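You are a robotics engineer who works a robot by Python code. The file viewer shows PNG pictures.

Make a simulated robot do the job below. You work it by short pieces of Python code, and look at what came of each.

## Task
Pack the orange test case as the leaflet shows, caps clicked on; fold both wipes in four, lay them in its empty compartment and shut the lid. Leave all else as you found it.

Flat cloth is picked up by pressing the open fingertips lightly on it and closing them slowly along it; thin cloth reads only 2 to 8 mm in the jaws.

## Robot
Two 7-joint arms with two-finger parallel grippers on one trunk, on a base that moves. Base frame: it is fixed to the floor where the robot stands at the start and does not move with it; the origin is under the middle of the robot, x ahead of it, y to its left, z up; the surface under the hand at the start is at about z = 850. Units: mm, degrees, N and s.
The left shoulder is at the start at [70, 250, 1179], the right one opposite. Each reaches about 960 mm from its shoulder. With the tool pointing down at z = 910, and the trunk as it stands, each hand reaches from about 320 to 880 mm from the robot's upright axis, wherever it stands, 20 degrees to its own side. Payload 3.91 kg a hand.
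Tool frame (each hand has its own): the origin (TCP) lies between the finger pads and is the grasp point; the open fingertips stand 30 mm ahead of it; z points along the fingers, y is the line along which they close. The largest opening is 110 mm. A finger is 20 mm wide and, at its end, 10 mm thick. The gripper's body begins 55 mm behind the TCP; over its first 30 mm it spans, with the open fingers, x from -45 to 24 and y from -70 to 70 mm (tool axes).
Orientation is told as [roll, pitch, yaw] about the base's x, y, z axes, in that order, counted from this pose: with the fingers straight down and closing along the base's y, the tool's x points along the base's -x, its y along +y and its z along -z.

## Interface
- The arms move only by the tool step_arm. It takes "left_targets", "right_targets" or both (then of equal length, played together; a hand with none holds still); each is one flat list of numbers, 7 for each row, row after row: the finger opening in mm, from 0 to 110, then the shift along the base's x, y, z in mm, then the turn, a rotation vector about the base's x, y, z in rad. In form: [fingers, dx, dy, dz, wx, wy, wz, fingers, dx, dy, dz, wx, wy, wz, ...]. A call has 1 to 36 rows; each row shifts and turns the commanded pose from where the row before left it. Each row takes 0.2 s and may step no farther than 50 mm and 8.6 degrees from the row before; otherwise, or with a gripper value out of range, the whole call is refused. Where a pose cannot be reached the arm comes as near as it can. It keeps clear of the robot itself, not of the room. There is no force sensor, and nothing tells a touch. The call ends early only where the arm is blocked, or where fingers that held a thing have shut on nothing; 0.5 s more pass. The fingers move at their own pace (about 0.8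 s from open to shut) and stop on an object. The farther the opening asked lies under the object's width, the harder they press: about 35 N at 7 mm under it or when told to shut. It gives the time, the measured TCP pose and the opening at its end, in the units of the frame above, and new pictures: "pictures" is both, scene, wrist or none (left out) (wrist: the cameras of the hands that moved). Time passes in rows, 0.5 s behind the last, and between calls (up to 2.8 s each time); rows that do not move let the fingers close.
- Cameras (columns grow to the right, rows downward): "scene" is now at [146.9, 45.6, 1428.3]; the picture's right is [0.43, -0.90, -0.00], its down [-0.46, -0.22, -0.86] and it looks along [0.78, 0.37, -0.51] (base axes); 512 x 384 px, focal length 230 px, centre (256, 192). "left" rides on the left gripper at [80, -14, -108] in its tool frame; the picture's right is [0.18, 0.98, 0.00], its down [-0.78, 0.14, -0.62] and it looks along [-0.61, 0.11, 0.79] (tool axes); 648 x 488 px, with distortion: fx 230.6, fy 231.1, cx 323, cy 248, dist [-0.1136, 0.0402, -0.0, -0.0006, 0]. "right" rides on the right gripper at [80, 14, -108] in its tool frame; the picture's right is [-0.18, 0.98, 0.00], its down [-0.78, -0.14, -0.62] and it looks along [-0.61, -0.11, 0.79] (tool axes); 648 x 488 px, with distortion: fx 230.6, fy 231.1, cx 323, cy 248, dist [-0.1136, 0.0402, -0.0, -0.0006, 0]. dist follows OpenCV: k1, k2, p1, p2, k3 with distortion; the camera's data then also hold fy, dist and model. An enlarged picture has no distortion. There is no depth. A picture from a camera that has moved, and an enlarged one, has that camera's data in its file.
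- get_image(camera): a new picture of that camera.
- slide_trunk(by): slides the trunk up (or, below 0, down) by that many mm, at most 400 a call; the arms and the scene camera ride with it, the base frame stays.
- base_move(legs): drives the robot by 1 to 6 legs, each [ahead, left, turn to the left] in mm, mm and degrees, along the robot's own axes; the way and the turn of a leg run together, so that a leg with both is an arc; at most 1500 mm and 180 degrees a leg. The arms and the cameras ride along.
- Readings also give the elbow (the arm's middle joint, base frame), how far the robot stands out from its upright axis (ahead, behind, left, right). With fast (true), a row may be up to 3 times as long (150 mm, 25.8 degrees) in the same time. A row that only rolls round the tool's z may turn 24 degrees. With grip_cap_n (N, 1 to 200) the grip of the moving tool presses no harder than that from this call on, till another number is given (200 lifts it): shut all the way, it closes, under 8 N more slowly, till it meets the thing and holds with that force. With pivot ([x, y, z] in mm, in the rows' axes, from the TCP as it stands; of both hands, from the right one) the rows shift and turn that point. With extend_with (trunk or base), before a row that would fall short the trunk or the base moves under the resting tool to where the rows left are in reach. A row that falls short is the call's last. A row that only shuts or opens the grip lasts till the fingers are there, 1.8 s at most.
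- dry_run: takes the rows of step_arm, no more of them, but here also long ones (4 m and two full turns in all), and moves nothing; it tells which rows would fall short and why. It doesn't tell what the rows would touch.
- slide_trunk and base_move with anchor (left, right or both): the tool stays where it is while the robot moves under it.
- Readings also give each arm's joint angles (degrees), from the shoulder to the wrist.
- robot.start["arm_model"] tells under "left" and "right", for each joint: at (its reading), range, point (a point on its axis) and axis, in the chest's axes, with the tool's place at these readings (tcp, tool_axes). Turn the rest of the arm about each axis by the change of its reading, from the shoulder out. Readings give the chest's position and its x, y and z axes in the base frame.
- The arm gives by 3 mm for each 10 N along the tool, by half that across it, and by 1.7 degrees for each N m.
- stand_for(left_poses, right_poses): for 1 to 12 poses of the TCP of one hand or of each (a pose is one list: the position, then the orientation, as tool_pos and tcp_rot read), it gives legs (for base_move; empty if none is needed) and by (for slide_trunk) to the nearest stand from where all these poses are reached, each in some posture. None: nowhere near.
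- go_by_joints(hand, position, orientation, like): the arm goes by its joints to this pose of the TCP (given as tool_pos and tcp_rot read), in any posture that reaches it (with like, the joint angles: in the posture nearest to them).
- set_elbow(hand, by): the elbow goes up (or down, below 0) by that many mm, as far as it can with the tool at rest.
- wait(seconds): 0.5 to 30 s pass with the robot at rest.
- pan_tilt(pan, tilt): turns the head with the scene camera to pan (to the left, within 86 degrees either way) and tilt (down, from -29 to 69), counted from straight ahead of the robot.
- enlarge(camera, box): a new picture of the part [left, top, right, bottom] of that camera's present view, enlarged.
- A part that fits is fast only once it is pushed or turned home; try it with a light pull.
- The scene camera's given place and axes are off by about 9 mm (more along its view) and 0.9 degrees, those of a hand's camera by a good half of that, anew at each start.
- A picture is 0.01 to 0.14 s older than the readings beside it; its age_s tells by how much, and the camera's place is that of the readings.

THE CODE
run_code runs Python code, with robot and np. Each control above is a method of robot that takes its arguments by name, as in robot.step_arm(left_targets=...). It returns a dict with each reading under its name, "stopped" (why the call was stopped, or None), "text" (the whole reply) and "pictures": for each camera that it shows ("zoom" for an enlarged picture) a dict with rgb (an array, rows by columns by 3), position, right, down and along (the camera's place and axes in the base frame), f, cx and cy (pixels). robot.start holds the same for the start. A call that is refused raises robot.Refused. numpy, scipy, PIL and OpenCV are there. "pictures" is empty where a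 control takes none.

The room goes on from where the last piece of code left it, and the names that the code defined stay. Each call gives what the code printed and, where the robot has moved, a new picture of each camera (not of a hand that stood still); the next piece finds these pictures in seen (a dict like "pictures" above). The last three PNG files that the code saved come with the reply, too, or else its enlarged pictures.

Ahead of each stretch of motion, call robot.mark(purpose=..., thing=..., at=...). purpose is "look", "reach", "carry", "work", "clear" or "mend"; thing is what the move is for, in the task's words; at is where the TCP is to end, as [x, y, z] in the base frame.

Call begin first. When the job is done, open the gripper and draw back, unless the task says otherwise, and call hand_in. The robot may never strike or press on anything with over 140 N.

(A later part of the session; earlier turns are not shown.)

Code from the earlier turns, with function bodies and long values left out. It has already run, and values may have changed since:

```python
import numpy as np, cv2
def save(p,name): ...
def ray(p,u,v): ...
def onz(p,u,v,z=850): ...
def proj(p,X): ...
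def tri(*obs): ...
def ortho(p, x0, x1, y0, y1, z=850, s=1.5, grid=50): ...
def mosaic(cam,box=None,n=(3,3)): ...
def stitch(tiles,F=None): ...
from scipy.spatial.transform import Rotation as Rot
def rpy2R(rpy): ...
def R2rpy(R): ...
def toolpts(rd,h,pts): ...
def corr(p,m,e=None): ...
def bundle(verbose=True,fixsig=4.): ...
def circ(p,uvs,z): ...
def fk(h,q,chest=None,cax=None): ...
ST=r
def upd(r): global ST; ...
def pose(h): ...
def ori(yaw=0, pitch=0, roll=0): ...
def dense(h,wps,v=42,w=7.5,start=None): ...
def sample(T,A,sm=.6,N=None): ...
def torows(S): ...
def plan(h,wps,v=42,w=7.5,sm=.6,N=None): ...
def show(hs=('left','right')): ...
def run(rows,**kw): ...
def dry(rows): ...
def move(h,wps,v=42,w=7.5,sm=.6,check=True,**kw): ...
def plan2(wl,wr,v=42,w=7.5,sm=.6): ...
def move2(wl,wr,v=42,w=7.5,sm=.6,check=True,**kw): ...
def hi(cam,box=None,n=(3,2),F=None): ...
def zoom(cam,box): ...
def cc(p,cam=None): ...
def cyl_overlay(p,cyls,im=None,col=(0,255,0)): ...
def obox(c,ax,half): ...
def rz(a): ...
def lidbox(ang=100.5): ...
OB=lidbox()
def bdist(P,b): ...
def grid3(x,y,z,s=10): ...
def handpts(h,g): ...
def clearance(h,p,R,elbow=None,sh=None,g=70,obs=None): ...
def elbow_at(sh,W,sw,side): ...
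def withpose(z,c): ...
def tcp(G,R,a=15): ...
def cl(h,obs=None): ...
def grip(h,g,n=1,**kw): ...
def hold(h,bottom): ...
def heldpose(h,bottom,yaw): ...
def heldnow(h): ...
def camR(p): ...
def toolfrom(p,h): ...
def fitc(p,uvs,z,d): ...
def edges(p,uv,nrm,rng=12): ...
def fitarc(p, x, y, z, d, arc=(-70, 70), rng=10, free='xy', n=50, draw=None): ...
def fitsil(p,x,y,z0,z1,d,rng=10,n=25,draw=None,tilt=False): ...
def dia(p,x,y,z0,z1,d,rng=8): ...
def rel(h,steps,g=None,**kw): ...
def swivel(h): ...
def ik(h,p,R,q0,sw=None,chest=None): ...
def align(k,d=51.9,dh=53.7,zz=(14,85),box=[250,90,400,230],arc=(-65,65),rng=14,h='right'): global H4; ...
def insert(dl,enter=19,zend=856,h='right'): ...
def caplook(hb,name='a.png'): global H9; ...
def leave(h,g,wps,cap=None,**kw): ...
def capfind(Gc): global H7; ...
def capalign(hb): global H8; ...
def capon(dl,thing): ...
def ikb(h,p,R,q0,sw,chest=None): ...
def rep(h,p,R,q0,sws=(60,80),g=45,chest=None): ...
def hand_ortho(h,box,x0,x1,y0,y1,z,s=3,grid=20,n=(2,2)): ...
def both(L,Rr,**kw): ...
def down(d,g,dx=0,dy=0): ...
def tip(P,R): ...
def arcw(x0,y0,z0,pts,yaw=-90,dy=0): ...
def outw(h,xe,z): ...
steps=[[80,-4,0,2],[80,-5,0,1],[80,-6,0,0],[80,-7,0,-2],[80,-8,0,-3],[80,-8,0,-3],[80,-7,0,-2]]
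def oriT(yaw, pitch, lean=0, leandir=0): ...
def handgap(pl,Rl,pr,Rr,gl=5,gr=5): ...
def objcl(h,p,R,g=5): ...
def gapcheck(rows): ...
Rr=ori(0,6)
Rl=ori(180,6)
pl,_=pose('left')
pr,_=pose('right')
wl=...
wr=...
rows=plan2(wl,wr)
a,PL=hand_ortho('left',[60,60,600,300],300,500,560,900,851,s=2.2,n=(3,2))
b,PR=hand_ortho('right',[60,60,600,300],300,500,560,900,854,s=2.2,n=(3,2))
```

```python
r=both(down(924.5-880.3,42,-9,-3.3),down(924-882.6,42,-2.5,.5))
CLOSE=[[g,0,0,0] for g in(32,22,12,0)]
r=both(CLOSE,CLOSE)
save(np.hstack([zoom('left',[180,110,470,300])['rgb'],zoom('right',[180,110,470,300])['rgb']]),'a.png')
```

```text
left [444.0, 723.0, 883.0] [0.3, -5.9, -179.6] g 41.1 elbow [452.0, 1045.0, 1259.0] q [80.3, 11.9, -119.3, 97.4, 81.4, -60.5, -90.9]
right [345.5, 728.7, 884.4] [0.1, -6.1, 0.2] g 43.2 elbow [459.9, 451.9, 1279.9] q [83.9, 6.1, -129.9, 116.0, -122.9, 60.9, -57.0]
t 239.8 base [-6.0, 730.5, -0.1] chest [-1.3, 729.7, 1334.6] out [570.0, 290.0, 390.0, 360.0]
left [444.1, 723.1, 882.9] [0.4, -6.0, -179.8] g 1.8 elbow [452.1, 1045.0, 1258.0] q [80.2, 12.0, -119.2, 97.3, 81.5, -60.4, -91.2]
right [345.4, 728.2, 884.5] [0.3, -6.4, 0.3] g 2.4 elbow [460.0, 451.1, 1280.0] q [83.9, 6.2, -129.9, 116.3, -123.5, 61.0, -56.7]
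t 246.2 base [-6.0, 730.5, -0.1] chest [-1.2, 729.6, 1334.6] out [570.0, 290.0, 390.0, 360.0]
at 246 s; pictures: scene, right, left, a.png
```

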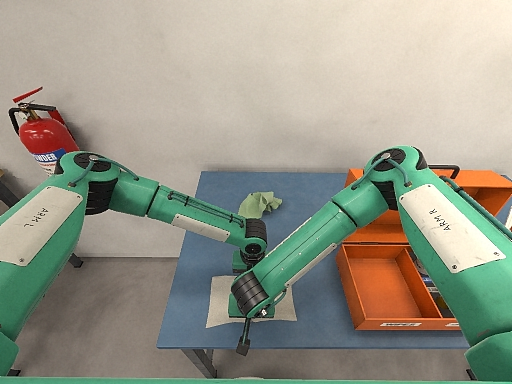

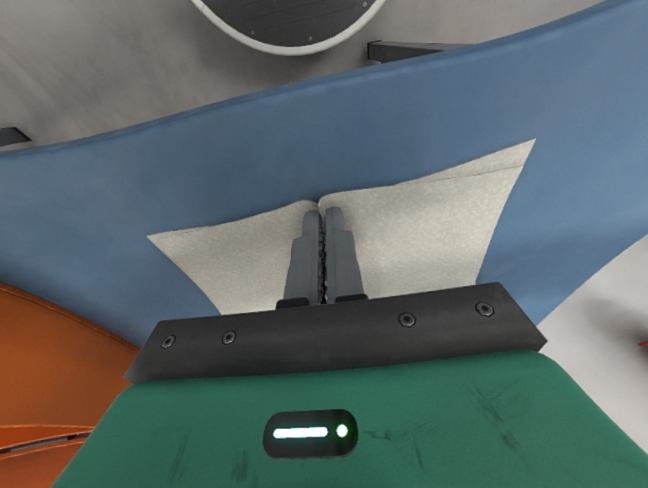

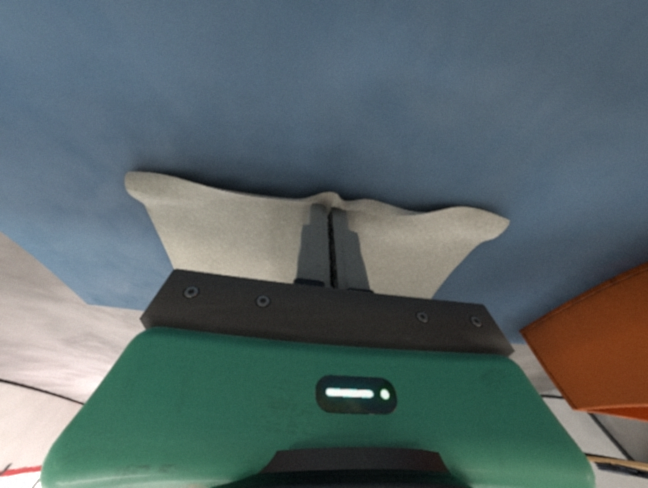

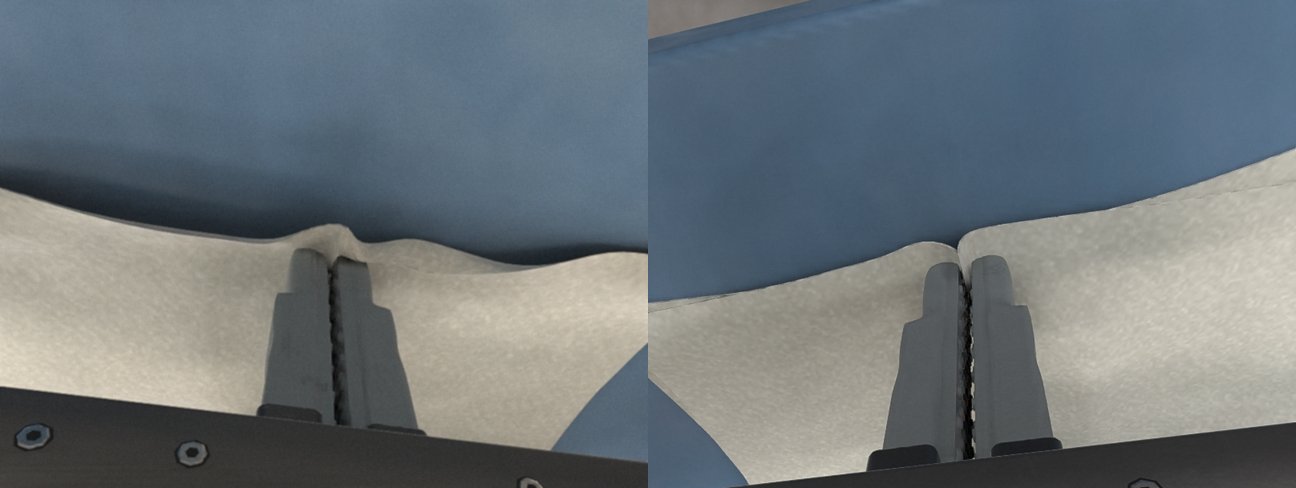

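```python
a,PL=hand_ortho('left',[60,60,600,300],300,500,560,900,851,s=2.2,n=(3,2));b,PR=hand_ortho('right',[60,60,600,300],300,500,560,900,854,s=2.2,n=(3,2))
save(np.vstack([a,b]),'a.png');save(np.hstack([zoom('left',[290,170,370,230])['rgb'],zoom('right',[280,170,360,230])['rgb']]),'b.png')
```

```text
at 246 s; pictures: a.png, b.png
```

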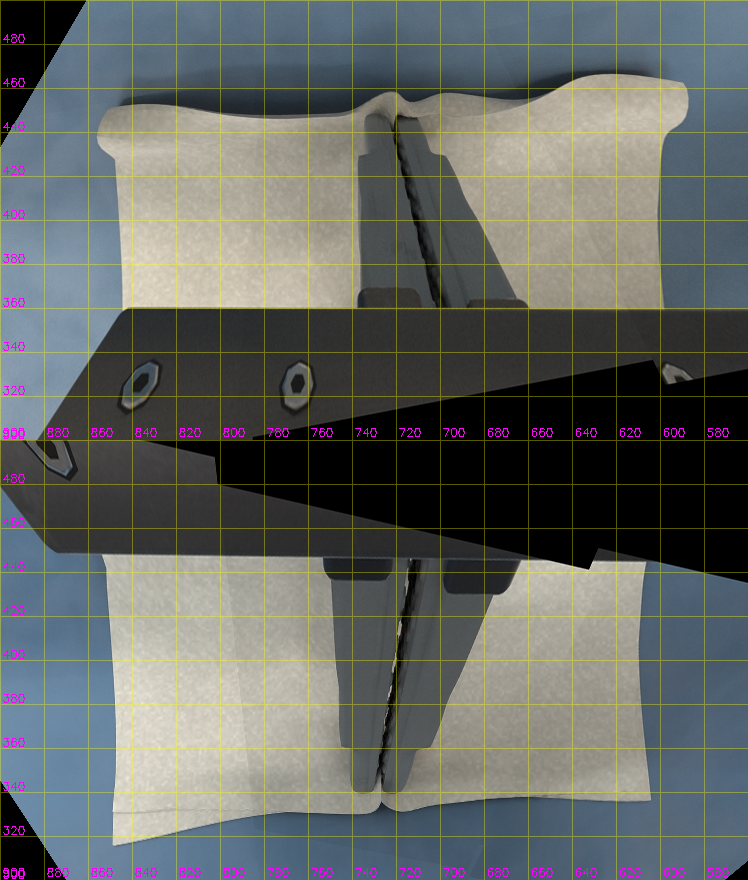

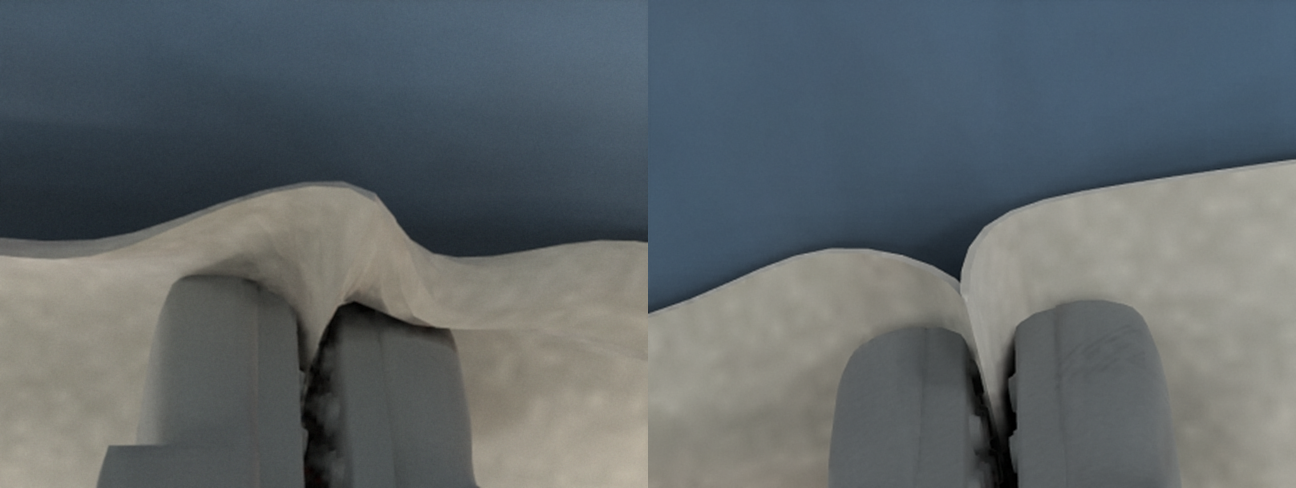

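```python
robot.mark(purpose='work',thing='white wipe: second fold',at=[345,728,1070])
up=[[0,0,0,d] for d in(6,12,18,22,24,24,24,22,18,12,6)]
r=both(up,up)
save(zoom('scene',[170,210,330,350]),'a.png')
```

```text
left [444.4, 722.8, 1068.6] [0.2, -6.1, -179.9] g 1.8 elbow [450.9, 1077.0, 1370.1] q [96.1, 16.8, -108.2, 109.6, 96.3, -72.3, -89.9]
right [345.9, 727.8, 1070.8] [0.1, -6.4, 0.3] g 2.4 elbow [450.9, 418.9, 1419.0] q [103.4, 11.3, -114.4, 129.9, -100.1, 68.0, -61.3]
t 248.8 base [-6.0, 730.5, -0.1] chest [-0.4, 729.5, 1334.7] out [580.0, 290.0, 420.0, 400.0]
at 249 s; pictures: scene, right, left, a.png
```

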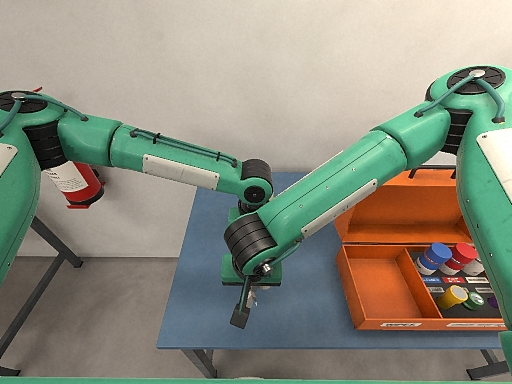

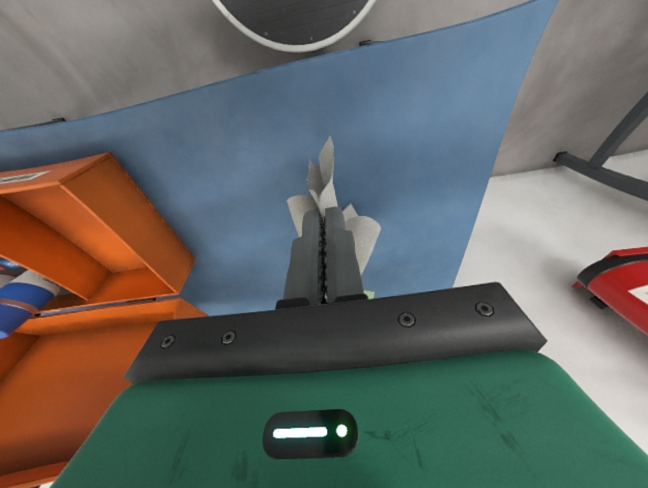

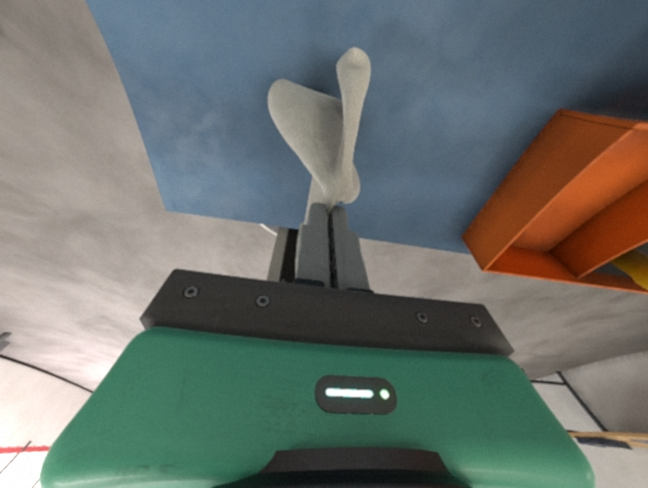

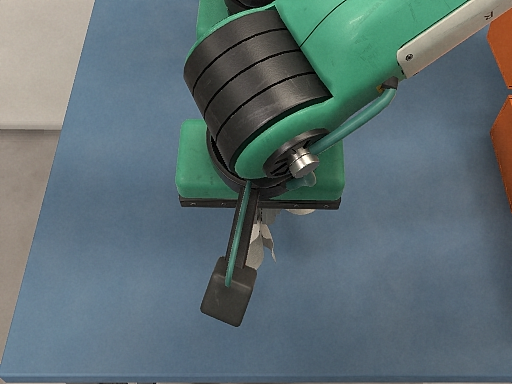

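```python
save(np.hstack([zoom('left',[220,35,430,230])['rgb'],zoom('right',[250,125,420,280])['rgb']]),'b.png')
```

```text
at 252 s; pictures: b.png
```

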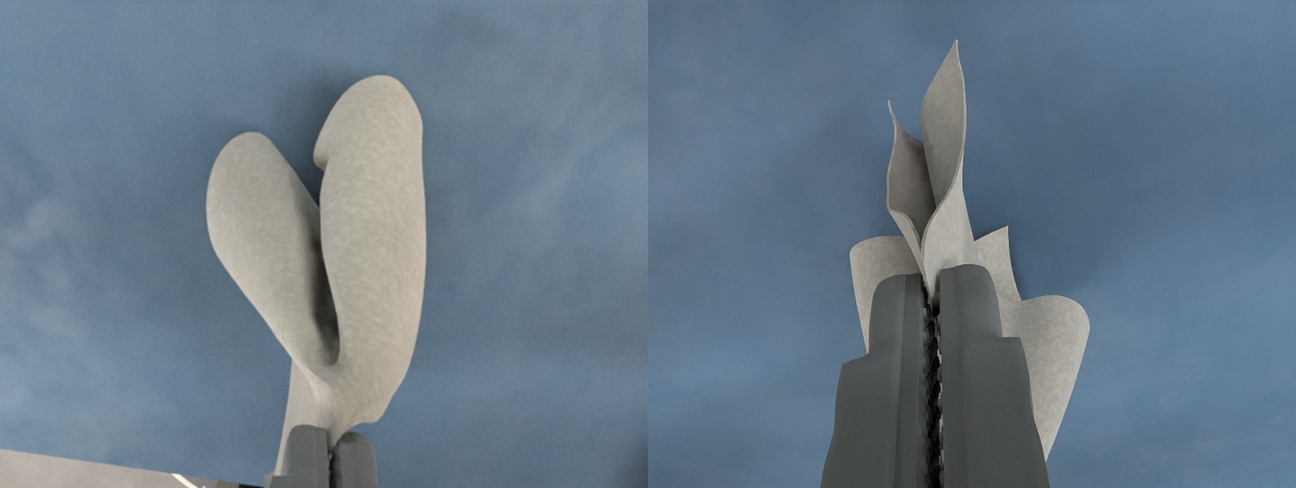

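```python
zl=cc(zoom('left',[220,35,430,230]));zr=cc(zoom('right',[250,125,420,280]));zs=cc(zoom('scene',[230,280,290,325]))
for n,p,uv in(('lobe1',zl,(385,78)),('lobe2',zl,(250,132)),('c1',zr,(309,40)),('c2',zr,(242,101)),('c3',zr,(360,228)),('l3',zr,(430,305)),('l4',zr,(205,245))):
    print(n,[onz(p,*uv,z).round(0).tolist() for z in(855,880,900,930)])
save(zs,'a.png');save(np.hstack([zoom('left',[290,160,380,230])['rgb'],zoom('right',[280,170,390,250])['rgb']]),'b.png')
```

```text
lobe1 [[518.0, 710.0, 855.0], [519.0, 713.0, 880.0], [519.0, 715.0, 900.0], [521.0, 718.0, 930.0]]
lobe2 [[487.0, 768.0, 855.0], [490.0, 766.0, 880.0], [493.0, 764.0, 900.0], [498.0, 761.0, 930.0]]
c1 [[357.0, 741.0, 855.0], [349.0, 740.0, 880.0], [343.0, 740.0, 900.0], [333.0, 740.0, 930.0]]
c2 [[376.0, 708.0, 855.0], [367.0, 711.0, 880.0], [359.0, 713.0, 900.0], [347.0, 716.0, 930.0]]
c3 [[449.0, 753.0, 855.0], [433.0, 751.0, 880.0], [421.0, 751.0, 900.0], [402.0, 749.0, 930.0]]
l3 [[504.0, 786.0, 855.0], [484.0, 782.0, 880.0], [468.0, 779.0, 900.0], [443.0, 774.0, 930.0]]
l4 [[444.0, 674.0, 855.0], [428.0, 680.0, 880.0], [416.0, 684.0, 900.0], [398.0, 691.0, 930.0]]
at 252 s; pictures: a.png, b.png
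```

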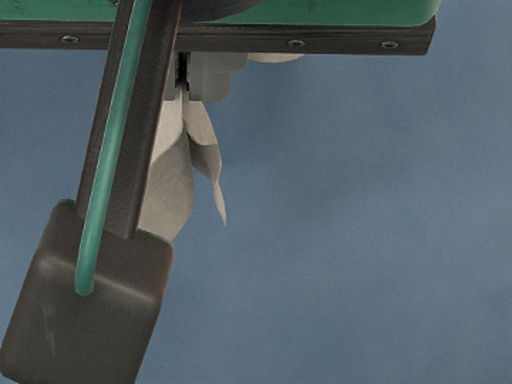

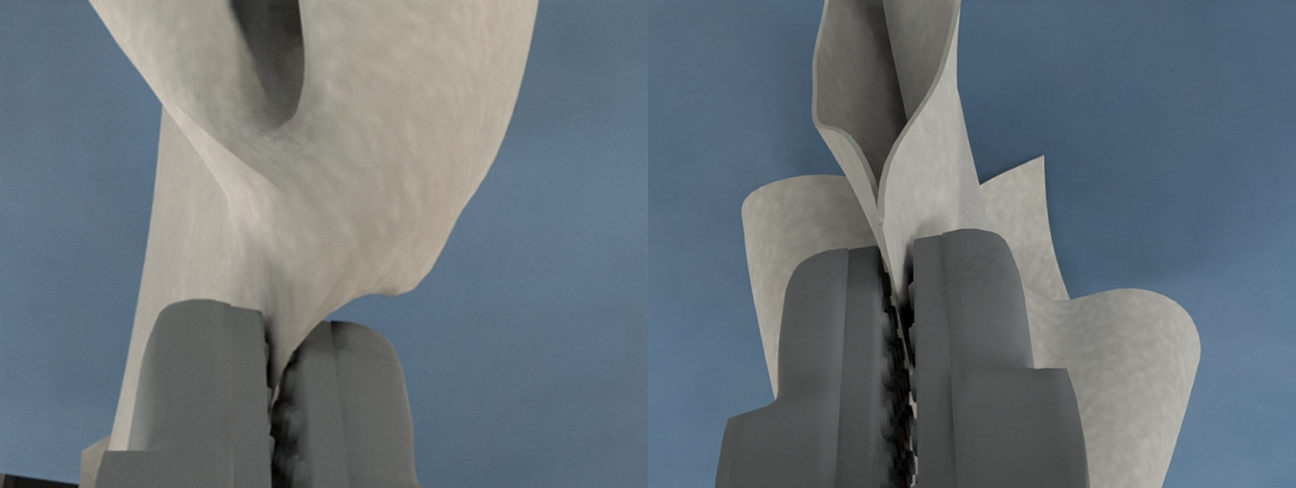

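```python
pl,_=pose('left');pr,_=pose('right')
path=[(20,45,-5),(35,15,-48),(35,-110,-168),(35,-135,-176)]
robot.mark(purpose='mend',thing='white wipe: lay it down to spread it again',at=list(pr+path[-1]))
r=move2([(pl+d,None,0) for d in path],[(pr+d,None,0) for d in path],v=22);cl('right')
save(zoom('scene',[170,210,330,350]),'a.png')
```

```text
left [478.4, 588.4, 892.4] [0.2, -5.9, -179.8] g 1.8 elbow [450.1, 920.9, 1244.0] q [77.9, -5.8, -114.6, 75.9, 89.5, -65.0, -96.6]
right [380.5, 592.3, 894.8] [0.4, -6.4, 0.2] g 2.4 elbow [403.9, 276.0, 1273.0] q [81.6, 32.8, -127.1, 123.7, -129.7, 62.4, -75.0]
t 255.7 base [-6.0, 730.5, -0.1] chest [-0.4, 728.2, 1334.8] out [610.0, 290.0, 310.0, 540.0]
clear {'fing': (12, 'table'), 'body': (79, 'caseL'), 'cam': (123, 'table'), 'wrist': (127, 'caseL'), 'fore': (151, 'lidtop'), 'elbow': (123, 'lidtop'), 'upper': (138, 'lidtop')}
at 256 s; pictures: scene, right, left, a.png
```

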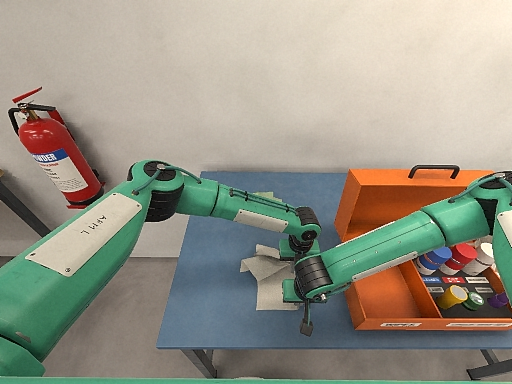

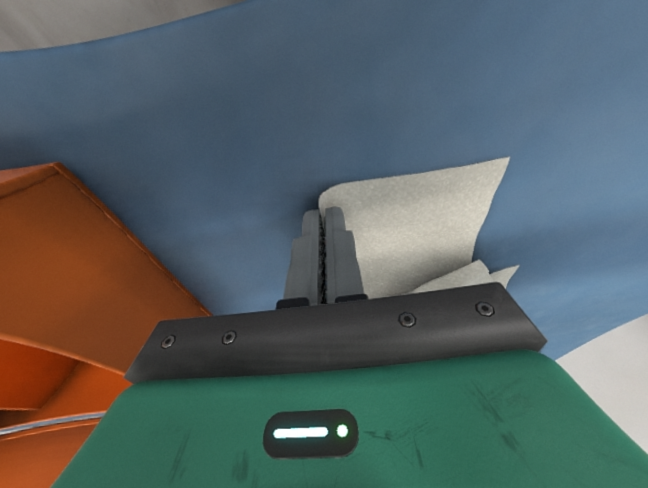

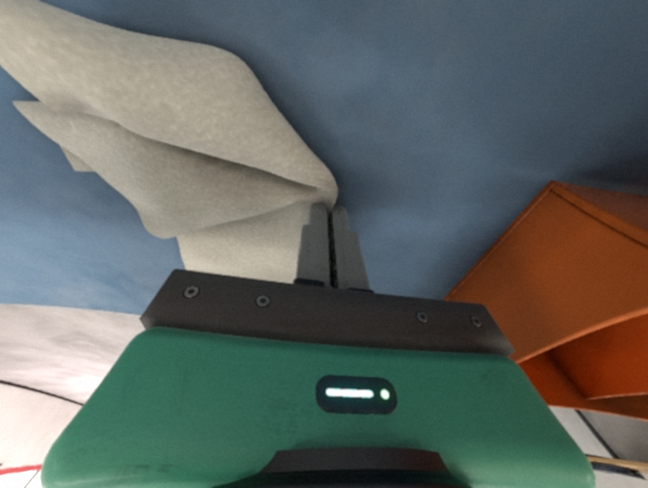

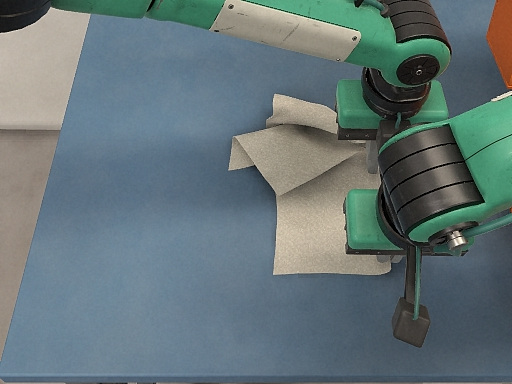

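```python
pl,Rl=pose('left');pr,Rr=pose('right')
r=both([[22,0,0,0]],[[22,0,0,0]])
wl=[(pl+[0,0,50],None,30,25),([490,720,1010],ori(-150,3),42),([430,890,1030],ori(-90,10),42)]
wr=[(pr+[0,0,50],None,30,25),([370,585,1000],ori(-20,3),42),([375,570,1030],ori(-45,0),42)]
rows=plan2(wl,wr);print(gapcheck(rows),dry(rows))
assert gapcheck(rows).min()>20 and 'every row' in dry(rows)
r=run(rows)
HS7=hi('scene',[190,225,330,335],(2,2));save(HS7,'a.png');save(ortho(cc(HS7),300,640,540,860,z=856,s=2.5,grid=20),'b.png')
```

```text
left [478.8, 588.3, 892.3] [0.1, -6.0, -179.8] g 21.9 elbow [450.1, 920.9, 1244.0] q [77.9, -5.8, -114.6, 75.8, 89.6, -65.1, -96.8]
right [380.7, 591.5, 895.0] [0.4, -6.4, 0.2] g 22.2 elbow [403.9, 276.0, 1273.0] q [81.7, 32.9, -127.2, 123.7, -129.7, 62.4, -75.0]
t 257.0 base [-6.0, 730.5, -0.1] chest [-0.4, 728.0, 1334.8] out [610.0, 290.0, 310.0, 540.0]
[ 26.  27.  26.  25.  28.  38.  51.  65.  82. 105. 131. 151. 169. 178.
 186. 190.] every row is in reach
left [430.4, 889.8, 1029.9] [0.0, -10.0, -89.8] g 42.3 elbow [346.9, 1262.1, 1344.1] q [93.8, 47.6, -114.9, 126.4, 80.2, -60.9, -10.3]
right [375.5, 571.2, 1029.9] [-0.5, 0.0, -45.0] g 40.2 elbow [370.1, 220.0, 1337.9] q [92.3, 43.0, -114.4, 133.7, -104.9, 72.8, -42.4]
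t 261.6 base [-6.0, 730.5, -0.1] chest [-1.2, 729.8, 1333.4] out [500.0, 290.0, 610.0, 590.0]
at 262 s; pictures: scene, right, left, a.png, b.png
```

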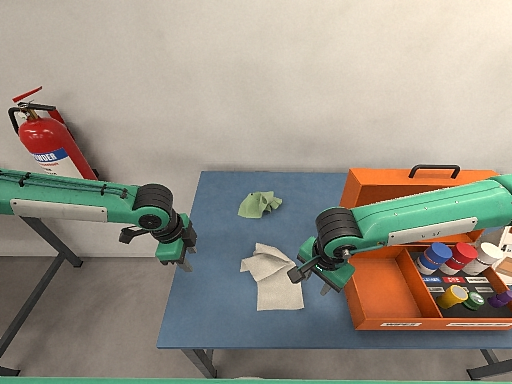

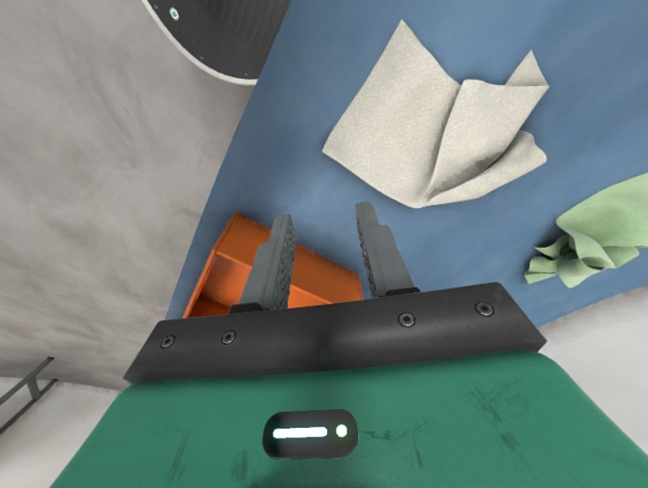

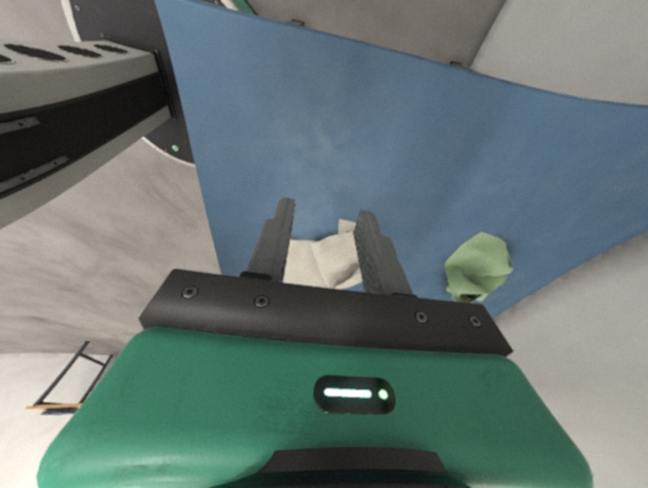

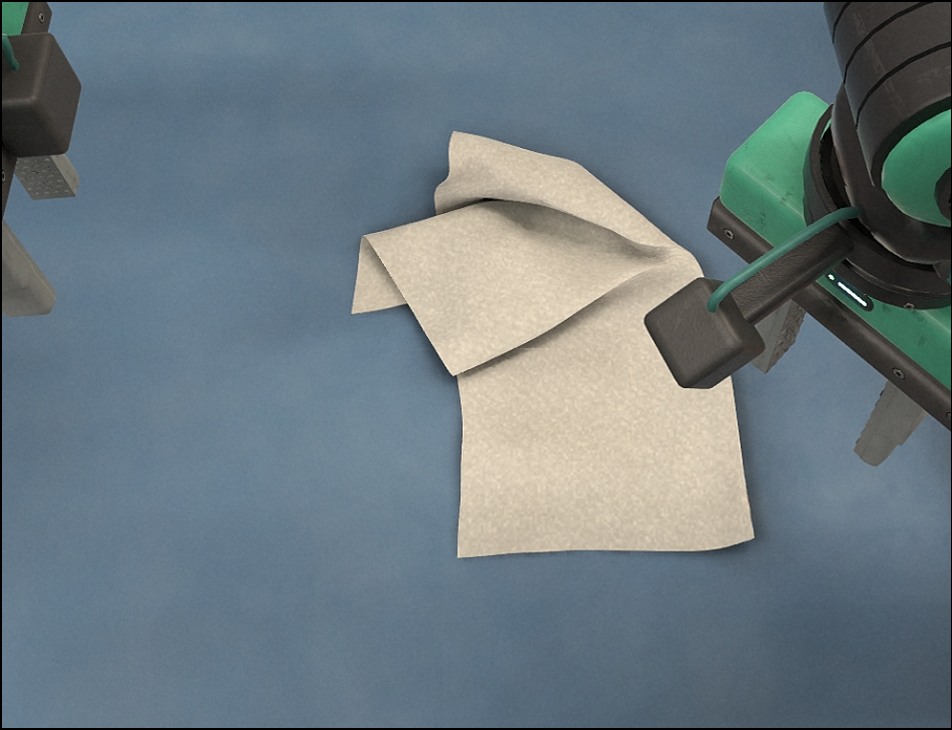

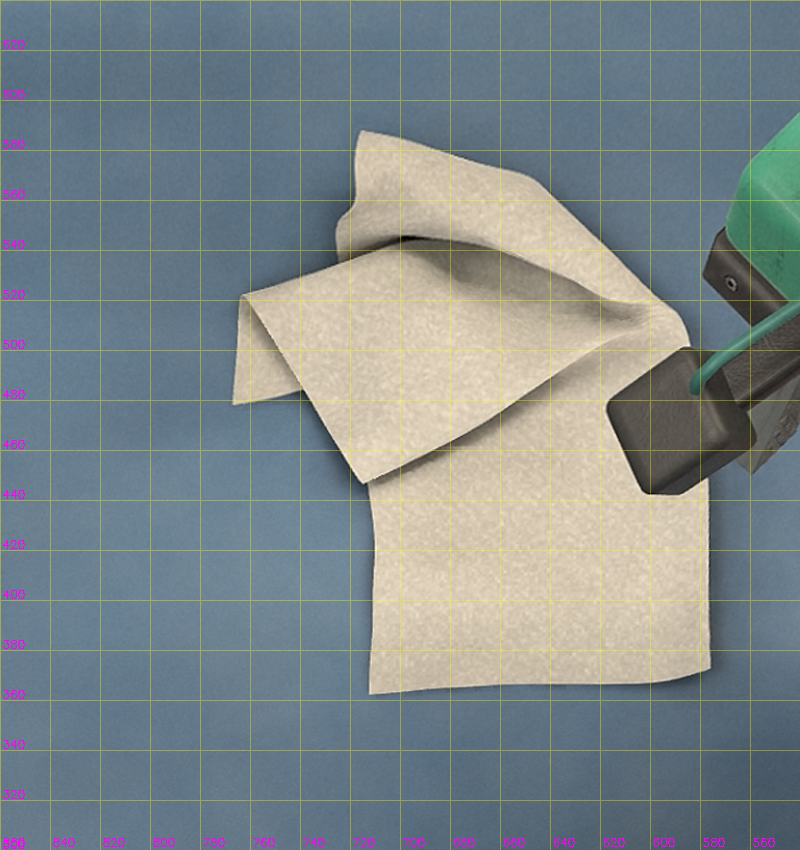

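```python
c=cc(seen['right'],'right');print(onz(c,402,19,855),onz(c,322,151,855))
Rr=ori(0)
robot.mark(purpose='reach',thing='top corner of the white wipe',at=[381,689,885])
r=move('right',[([380,670,960],ori(-8),36),([381,689,915],Rr,36),([381,689,890],Rr,36,18),([381,689,882.5],Rr,36,6)])
b,PR=hand_ortho('right',[200,100,480,300],320,460,620,760,855,n=(1,1));save(b,'a.png')
```

```text
[363.09 710.34 855.  ] [370.4  574.97 855.  ]
right [380.3, 689.4, 883.8] [-0.1, 0.0, 0.3] g 34.5 elbow [440.0, 368.0, 1250.1] q [78.8, 18.6, -121.9, 113.4, -116.5, 63.3, -75.9]
t 264.3 base [-6.0, 730.5, -0.1] chest [-1.1, 730.3, 1334.4] out [520.0, 290.0, 610.0, 440.0]
at 264 s; pictures: scene, right, a.png
```

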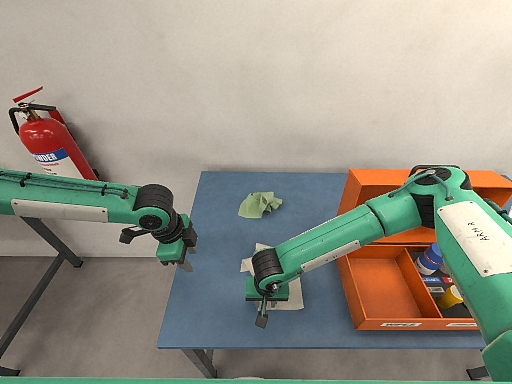

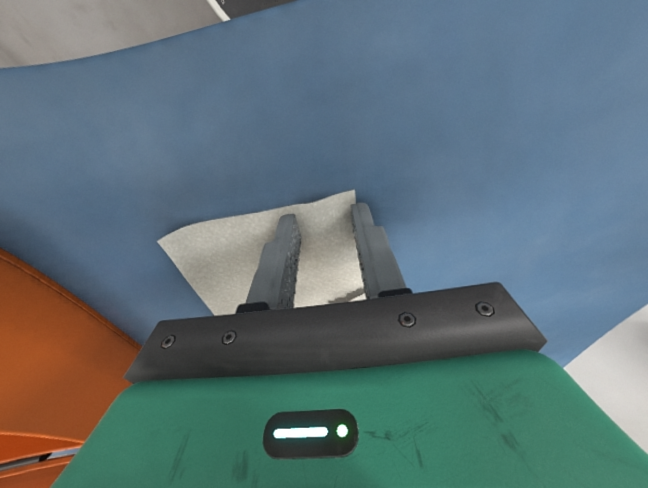

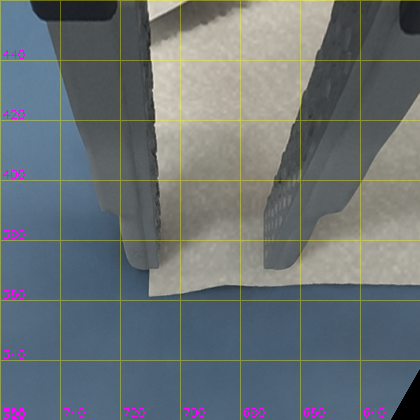

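```python
robot.mark(purpose='mend',thing='white wipe: open the top corner out',at=[385,570,1020])
r=run({'right':np.array([[g,0,0,0,0,0,0] for g in(24,12,0)],float)})
r=rel('right',[[0,-2,6],[0,-8,14],[0,-12,18],[0,-10,14]],g=0)
save(np.hstack([zoom('right',[200,100,480,300])['rgb']]),'a.png')
```

```text
right [380.4, 689.3, 884.0] [0.1, 0.4, 0.3] g 3.0 elbow [439.1, 367.0, 1249.9] q [78.8, 18.7, -121.8, 113.3, -116.0, 63.1, -76.3]
t 270.3 base [-6.0, 730.5, -0.1] chest [-1.2, 730.1, 1334.4] out [520.0, 290.0, 610.0, 440.0]
right [380.4, 657.0, 934.3] [0.1, 0.5, 0.3] g 1.8 elbow [432.0, 327.9, 1288.0] q [84.4, 24.8, -120.5, 120.8, -112.7, 65.1, -77.9]
t 271.6 base [-6.0, 730.5, -0.1] chest [-0.9, 729.8, 1334.3] out [520.0, 290.0, 610.0, 480.0]
at 272 s; pictures: scene, right, a.png
```

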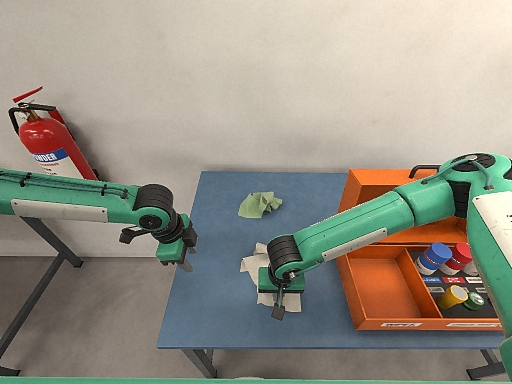

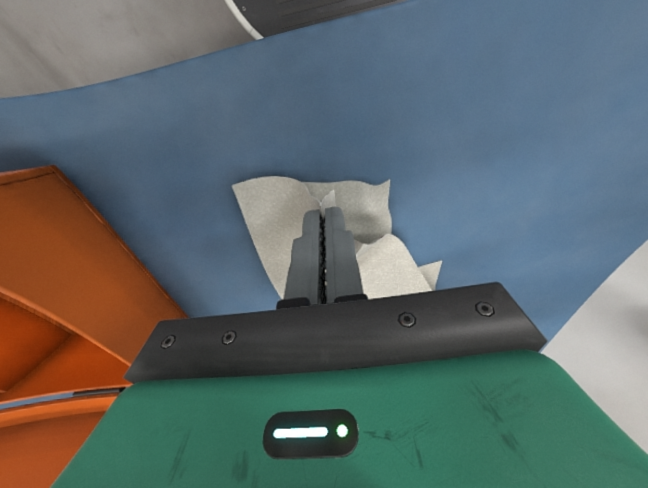

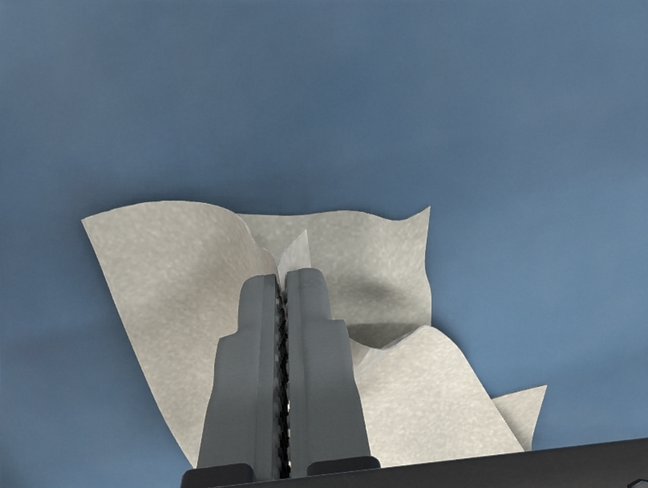

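```python
wr=[([385,600,990],None,0,25),([385,545,1005],None,0,25)]
wl=[([400,790,1000],ori(-90,0),40,25),([392,700,945],ori(-90),38,25),([392,690,925],ori(-90),38,25)]
rows=plan2(wl,wr);print(gapcheck(rows),dry(rows))
assert gapcheck(rows).min()>20 and 'every row' in dry(rows)
r=run(rows)
a,PL=hand_ortho('left',[150,100,500,300],300,480,600,780,851);save(a,'a.png')
```

```text
[135. 116.  97.  81.  67.  55.  47.  41.  35.  31.  30.] every row is in reach
left [391.9, 690.1, 924.9] [0.0, 0.1, -90.0] g 39.3 elbow [454.7, 1026.0, 1260.3] q [80.5, 9.3, -115.2, 108.1, 71.5, -68.3, 14.6]
right [385.2, 544.2, 1004.6] [0.3, 0.4, -0.1] g 1.8 elbow [359.9, 210.2, 1355.0] q [96.2, 44.7, -123.6, 131.8, -106.8, 65.4, -90.5]
t 275.0 base [-6.0, 730.5, -0.1] chest [-0.8, 728.1, 1333.6] out [540.0, 290.0, 370.0, 600.0]
at 275 s; pictures: scene, right, left, a.png
```

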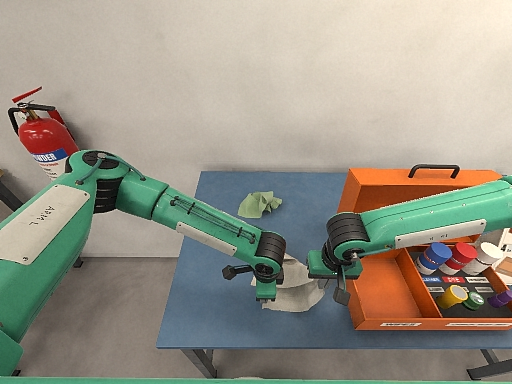

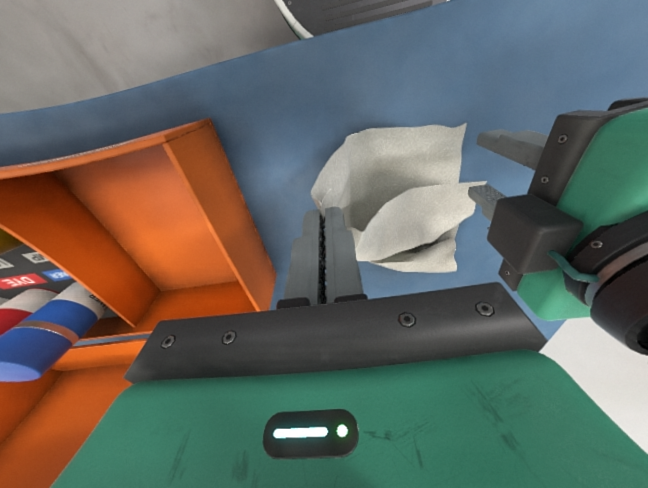

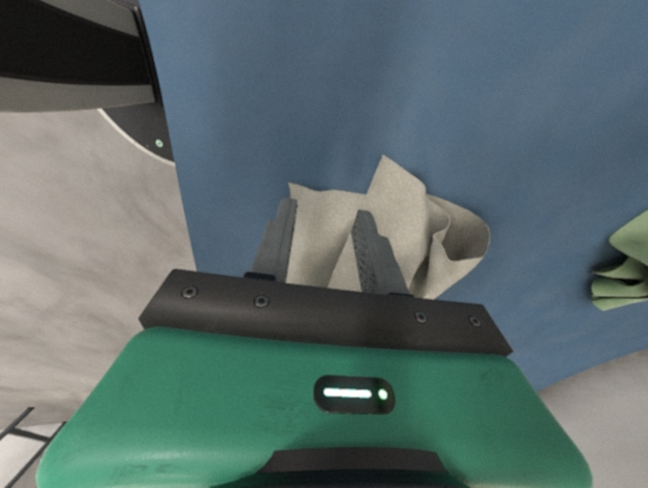

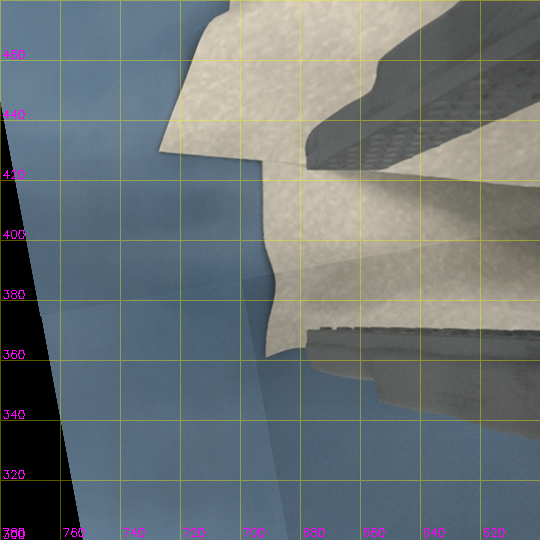

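```python
robot.mark(purpose='reach',thing='lower corner of the white wipe',at=[386,675,881])
r=both(down(924.9-879,36,-6,-15),[[0,0,-6,0],[0,0,-6,0],[0,0,0,0],[0,0,0,0],[0,0,0,0]])
r=run({'left':np.array([[g,0,0,0,0,0,0] for g in(24,12,0)],float)})
save(zoom('left',[200,130,480,300]),'a.png')
```

```text
left [386.0, 675.1, 882.6] [-0.2, 0.0, -90.5] g 36.3 elbow [450.9, 1004.1, 1231.9] q [76.5, 6.1, -117.7, 102.9, 68.7, -65.8, 14.2]
right [385.2, 532.1, 1004.6] [0.3, 0.4, -0.1] g 1.8 elbow [350.0, 198.8, 1356.1] q [96.6, 46.8, -124.2, 132.0, -107.0, 65.2, -92.3]
t 276.3 base [-6.0, 730.5, -0.1] chest [-1.5, 728.2, 1333.8] out [530.0, 290.0, 350.0, 610.0]
left [385.4, 674.3, 882.5] [0.1, 0.2, -90.5] g 3.0 elbow [451.0, 1002.8, 1232.2] q [76.5, 5.9, -117.7, 103.0, 68.4, -66.0, 14.6]
t 282.7 base [-6.0, 730.5, -0.1] chest [-1.8, 728.0, 1333.6] out [530.0, 290.0, 350.0, 610.0]
at 283 s; pictures: scene, right, left, a.png
```

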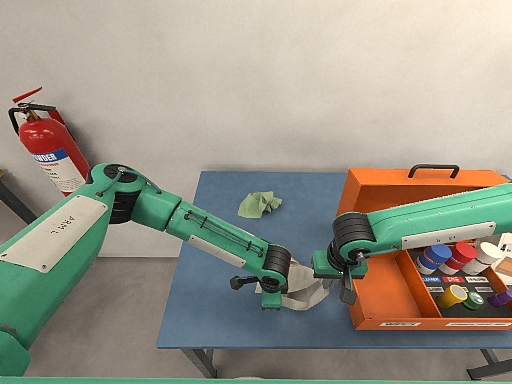

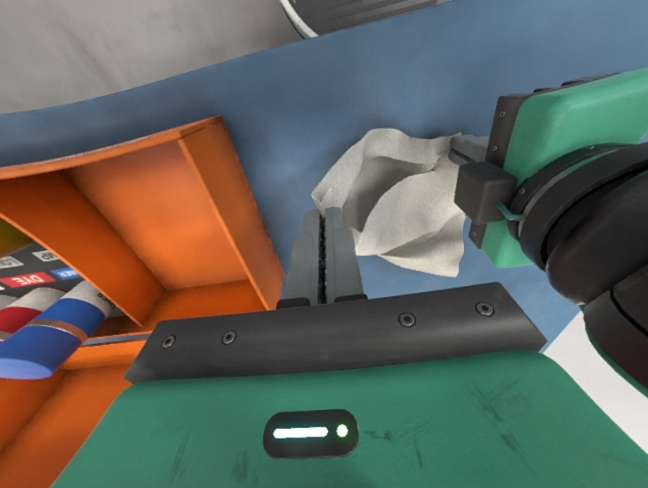

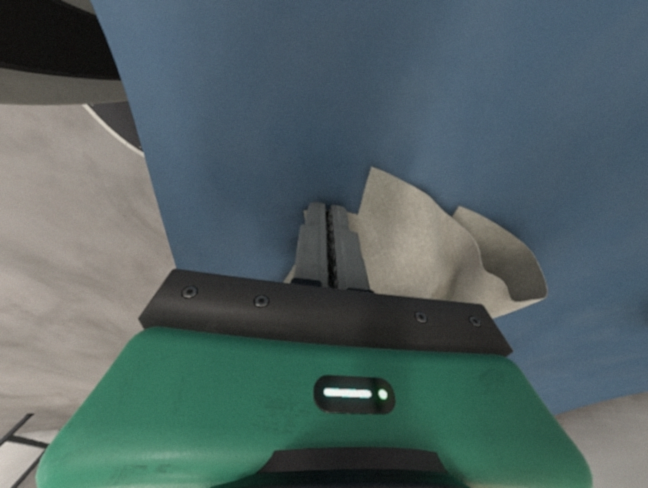

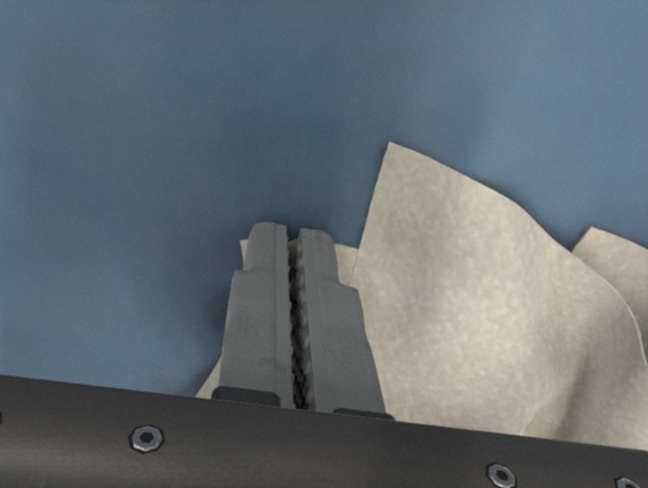

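```python
robot.mark(purpose='mend',thing='white wipe: lift and spread by two corners',at=[590,620,1190])
wr=[([400,560,1060],None,0,18),([480,610,1180],None,0,32),([590,622,1195],None,0,32)]
wl=[([395,735,1020],None,0,34),([473,820,1180],None,0,42),([583,846,1193],None,0,32)]
rows=plan2(wl,wr);print(gapcheck(rows),dry(rows))
d=(pose('left')[0]+np.cumsum(rows['left'][:,1:4],0))-(pose('right')[0]+np.cumsum(rows['right'][:,1:4],0));print(np.linalg.norm(d,axis=1))
assert gapcheck(rows).min()>20 and 'every row' in dry(rows) and np.linalg.norm(d,axis=1).max()<232
r=run(rows);cl('right')
save(zoom('scene',[160,120,360,270]),'a.png')
```

```text
[ 51.  44.  42.  47.  52.  58.  66.  74.  81.  89.  96. 100. 104. 107.
 109.] every row is in reach
[185.45 181.61 178.55 177.06 177.59 180.71 185.63 191.41 197.86 205.03
 211.32 215.53 219.31 222.6  224.12]
left [583.4, 846.9, 1189.5] [0.0, 0.4, -90.1] g 1.8 elbow [406.1, 1171.8, 1414.1] q [103.7, 31.6, -101.2, 98.7, 100.6, -84.7, -24.7]
right [590.2, 622.6, 1195.2] [0.2, 0.2, 0.1] g 1.8 elbow [406.9, 302.0, 1444.0] q [108.6, 29.1, -107.3, 96.7, -74.6, 80.2, -116.2]
t 286.3 base [-6.0, 730.5, -0.1] chest [0.0, 729.3, 1334.7] out [650.0, 290.0, 520.0, 510.0]
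clear {'fing': (163, 'lidtop'), 'body': (144, 'lidtop'), 'cam': (217, 'lidtop'), 'wrist': (202, 'lidtop'), 'fore': (221, 'lidtop'), 'elbow': (223, 'lidtop'), 'upper': (258, 'handle')}
at 287 s; pictures: scene, right, left, a.png
```

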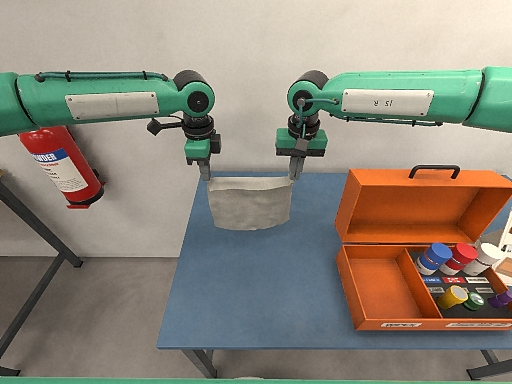

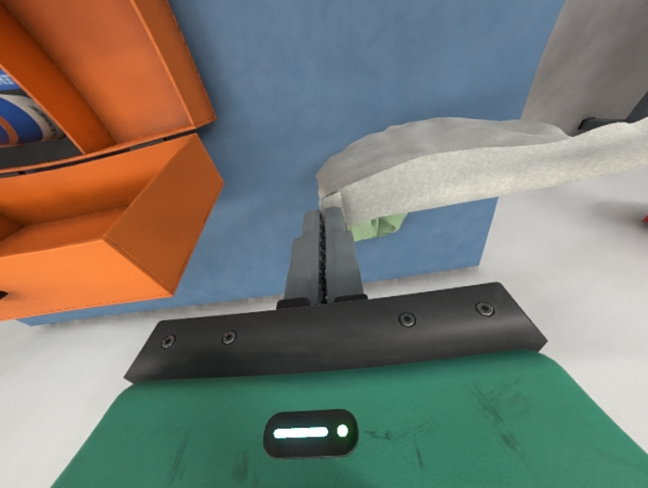

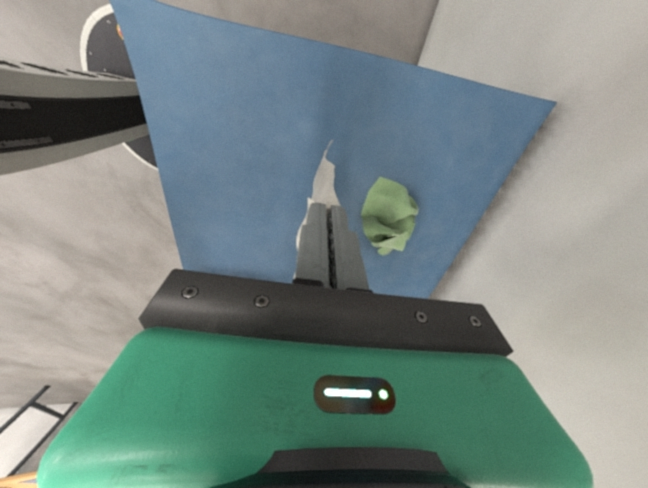

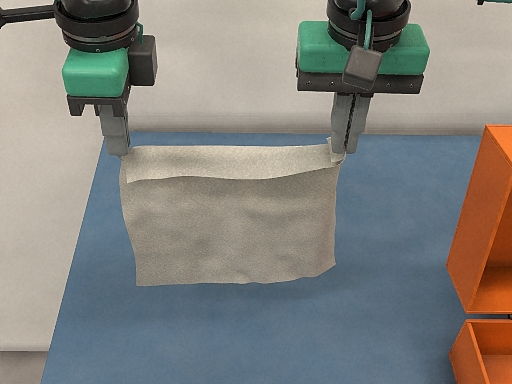

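```python
Zs=zoom('scene',[198,160,312,245]);save(cv2.resize(Zs['rgb'],None,fx=2,fy=2,interpolation=cv2.INTER_CUBIC),'a.png');save(np.hstack([zoom('left',[270,125,390,265])['rgb'],zoom('right',[290,100,480,245])['rgb']]),'b.png')
c=cc(Zs)
def onx(p,u,v,x): o,d=ray(p,u,v);return o+d*(x-o[0])/d[0]
```

```text
at 288 s; pictures: a.png, b.png
```

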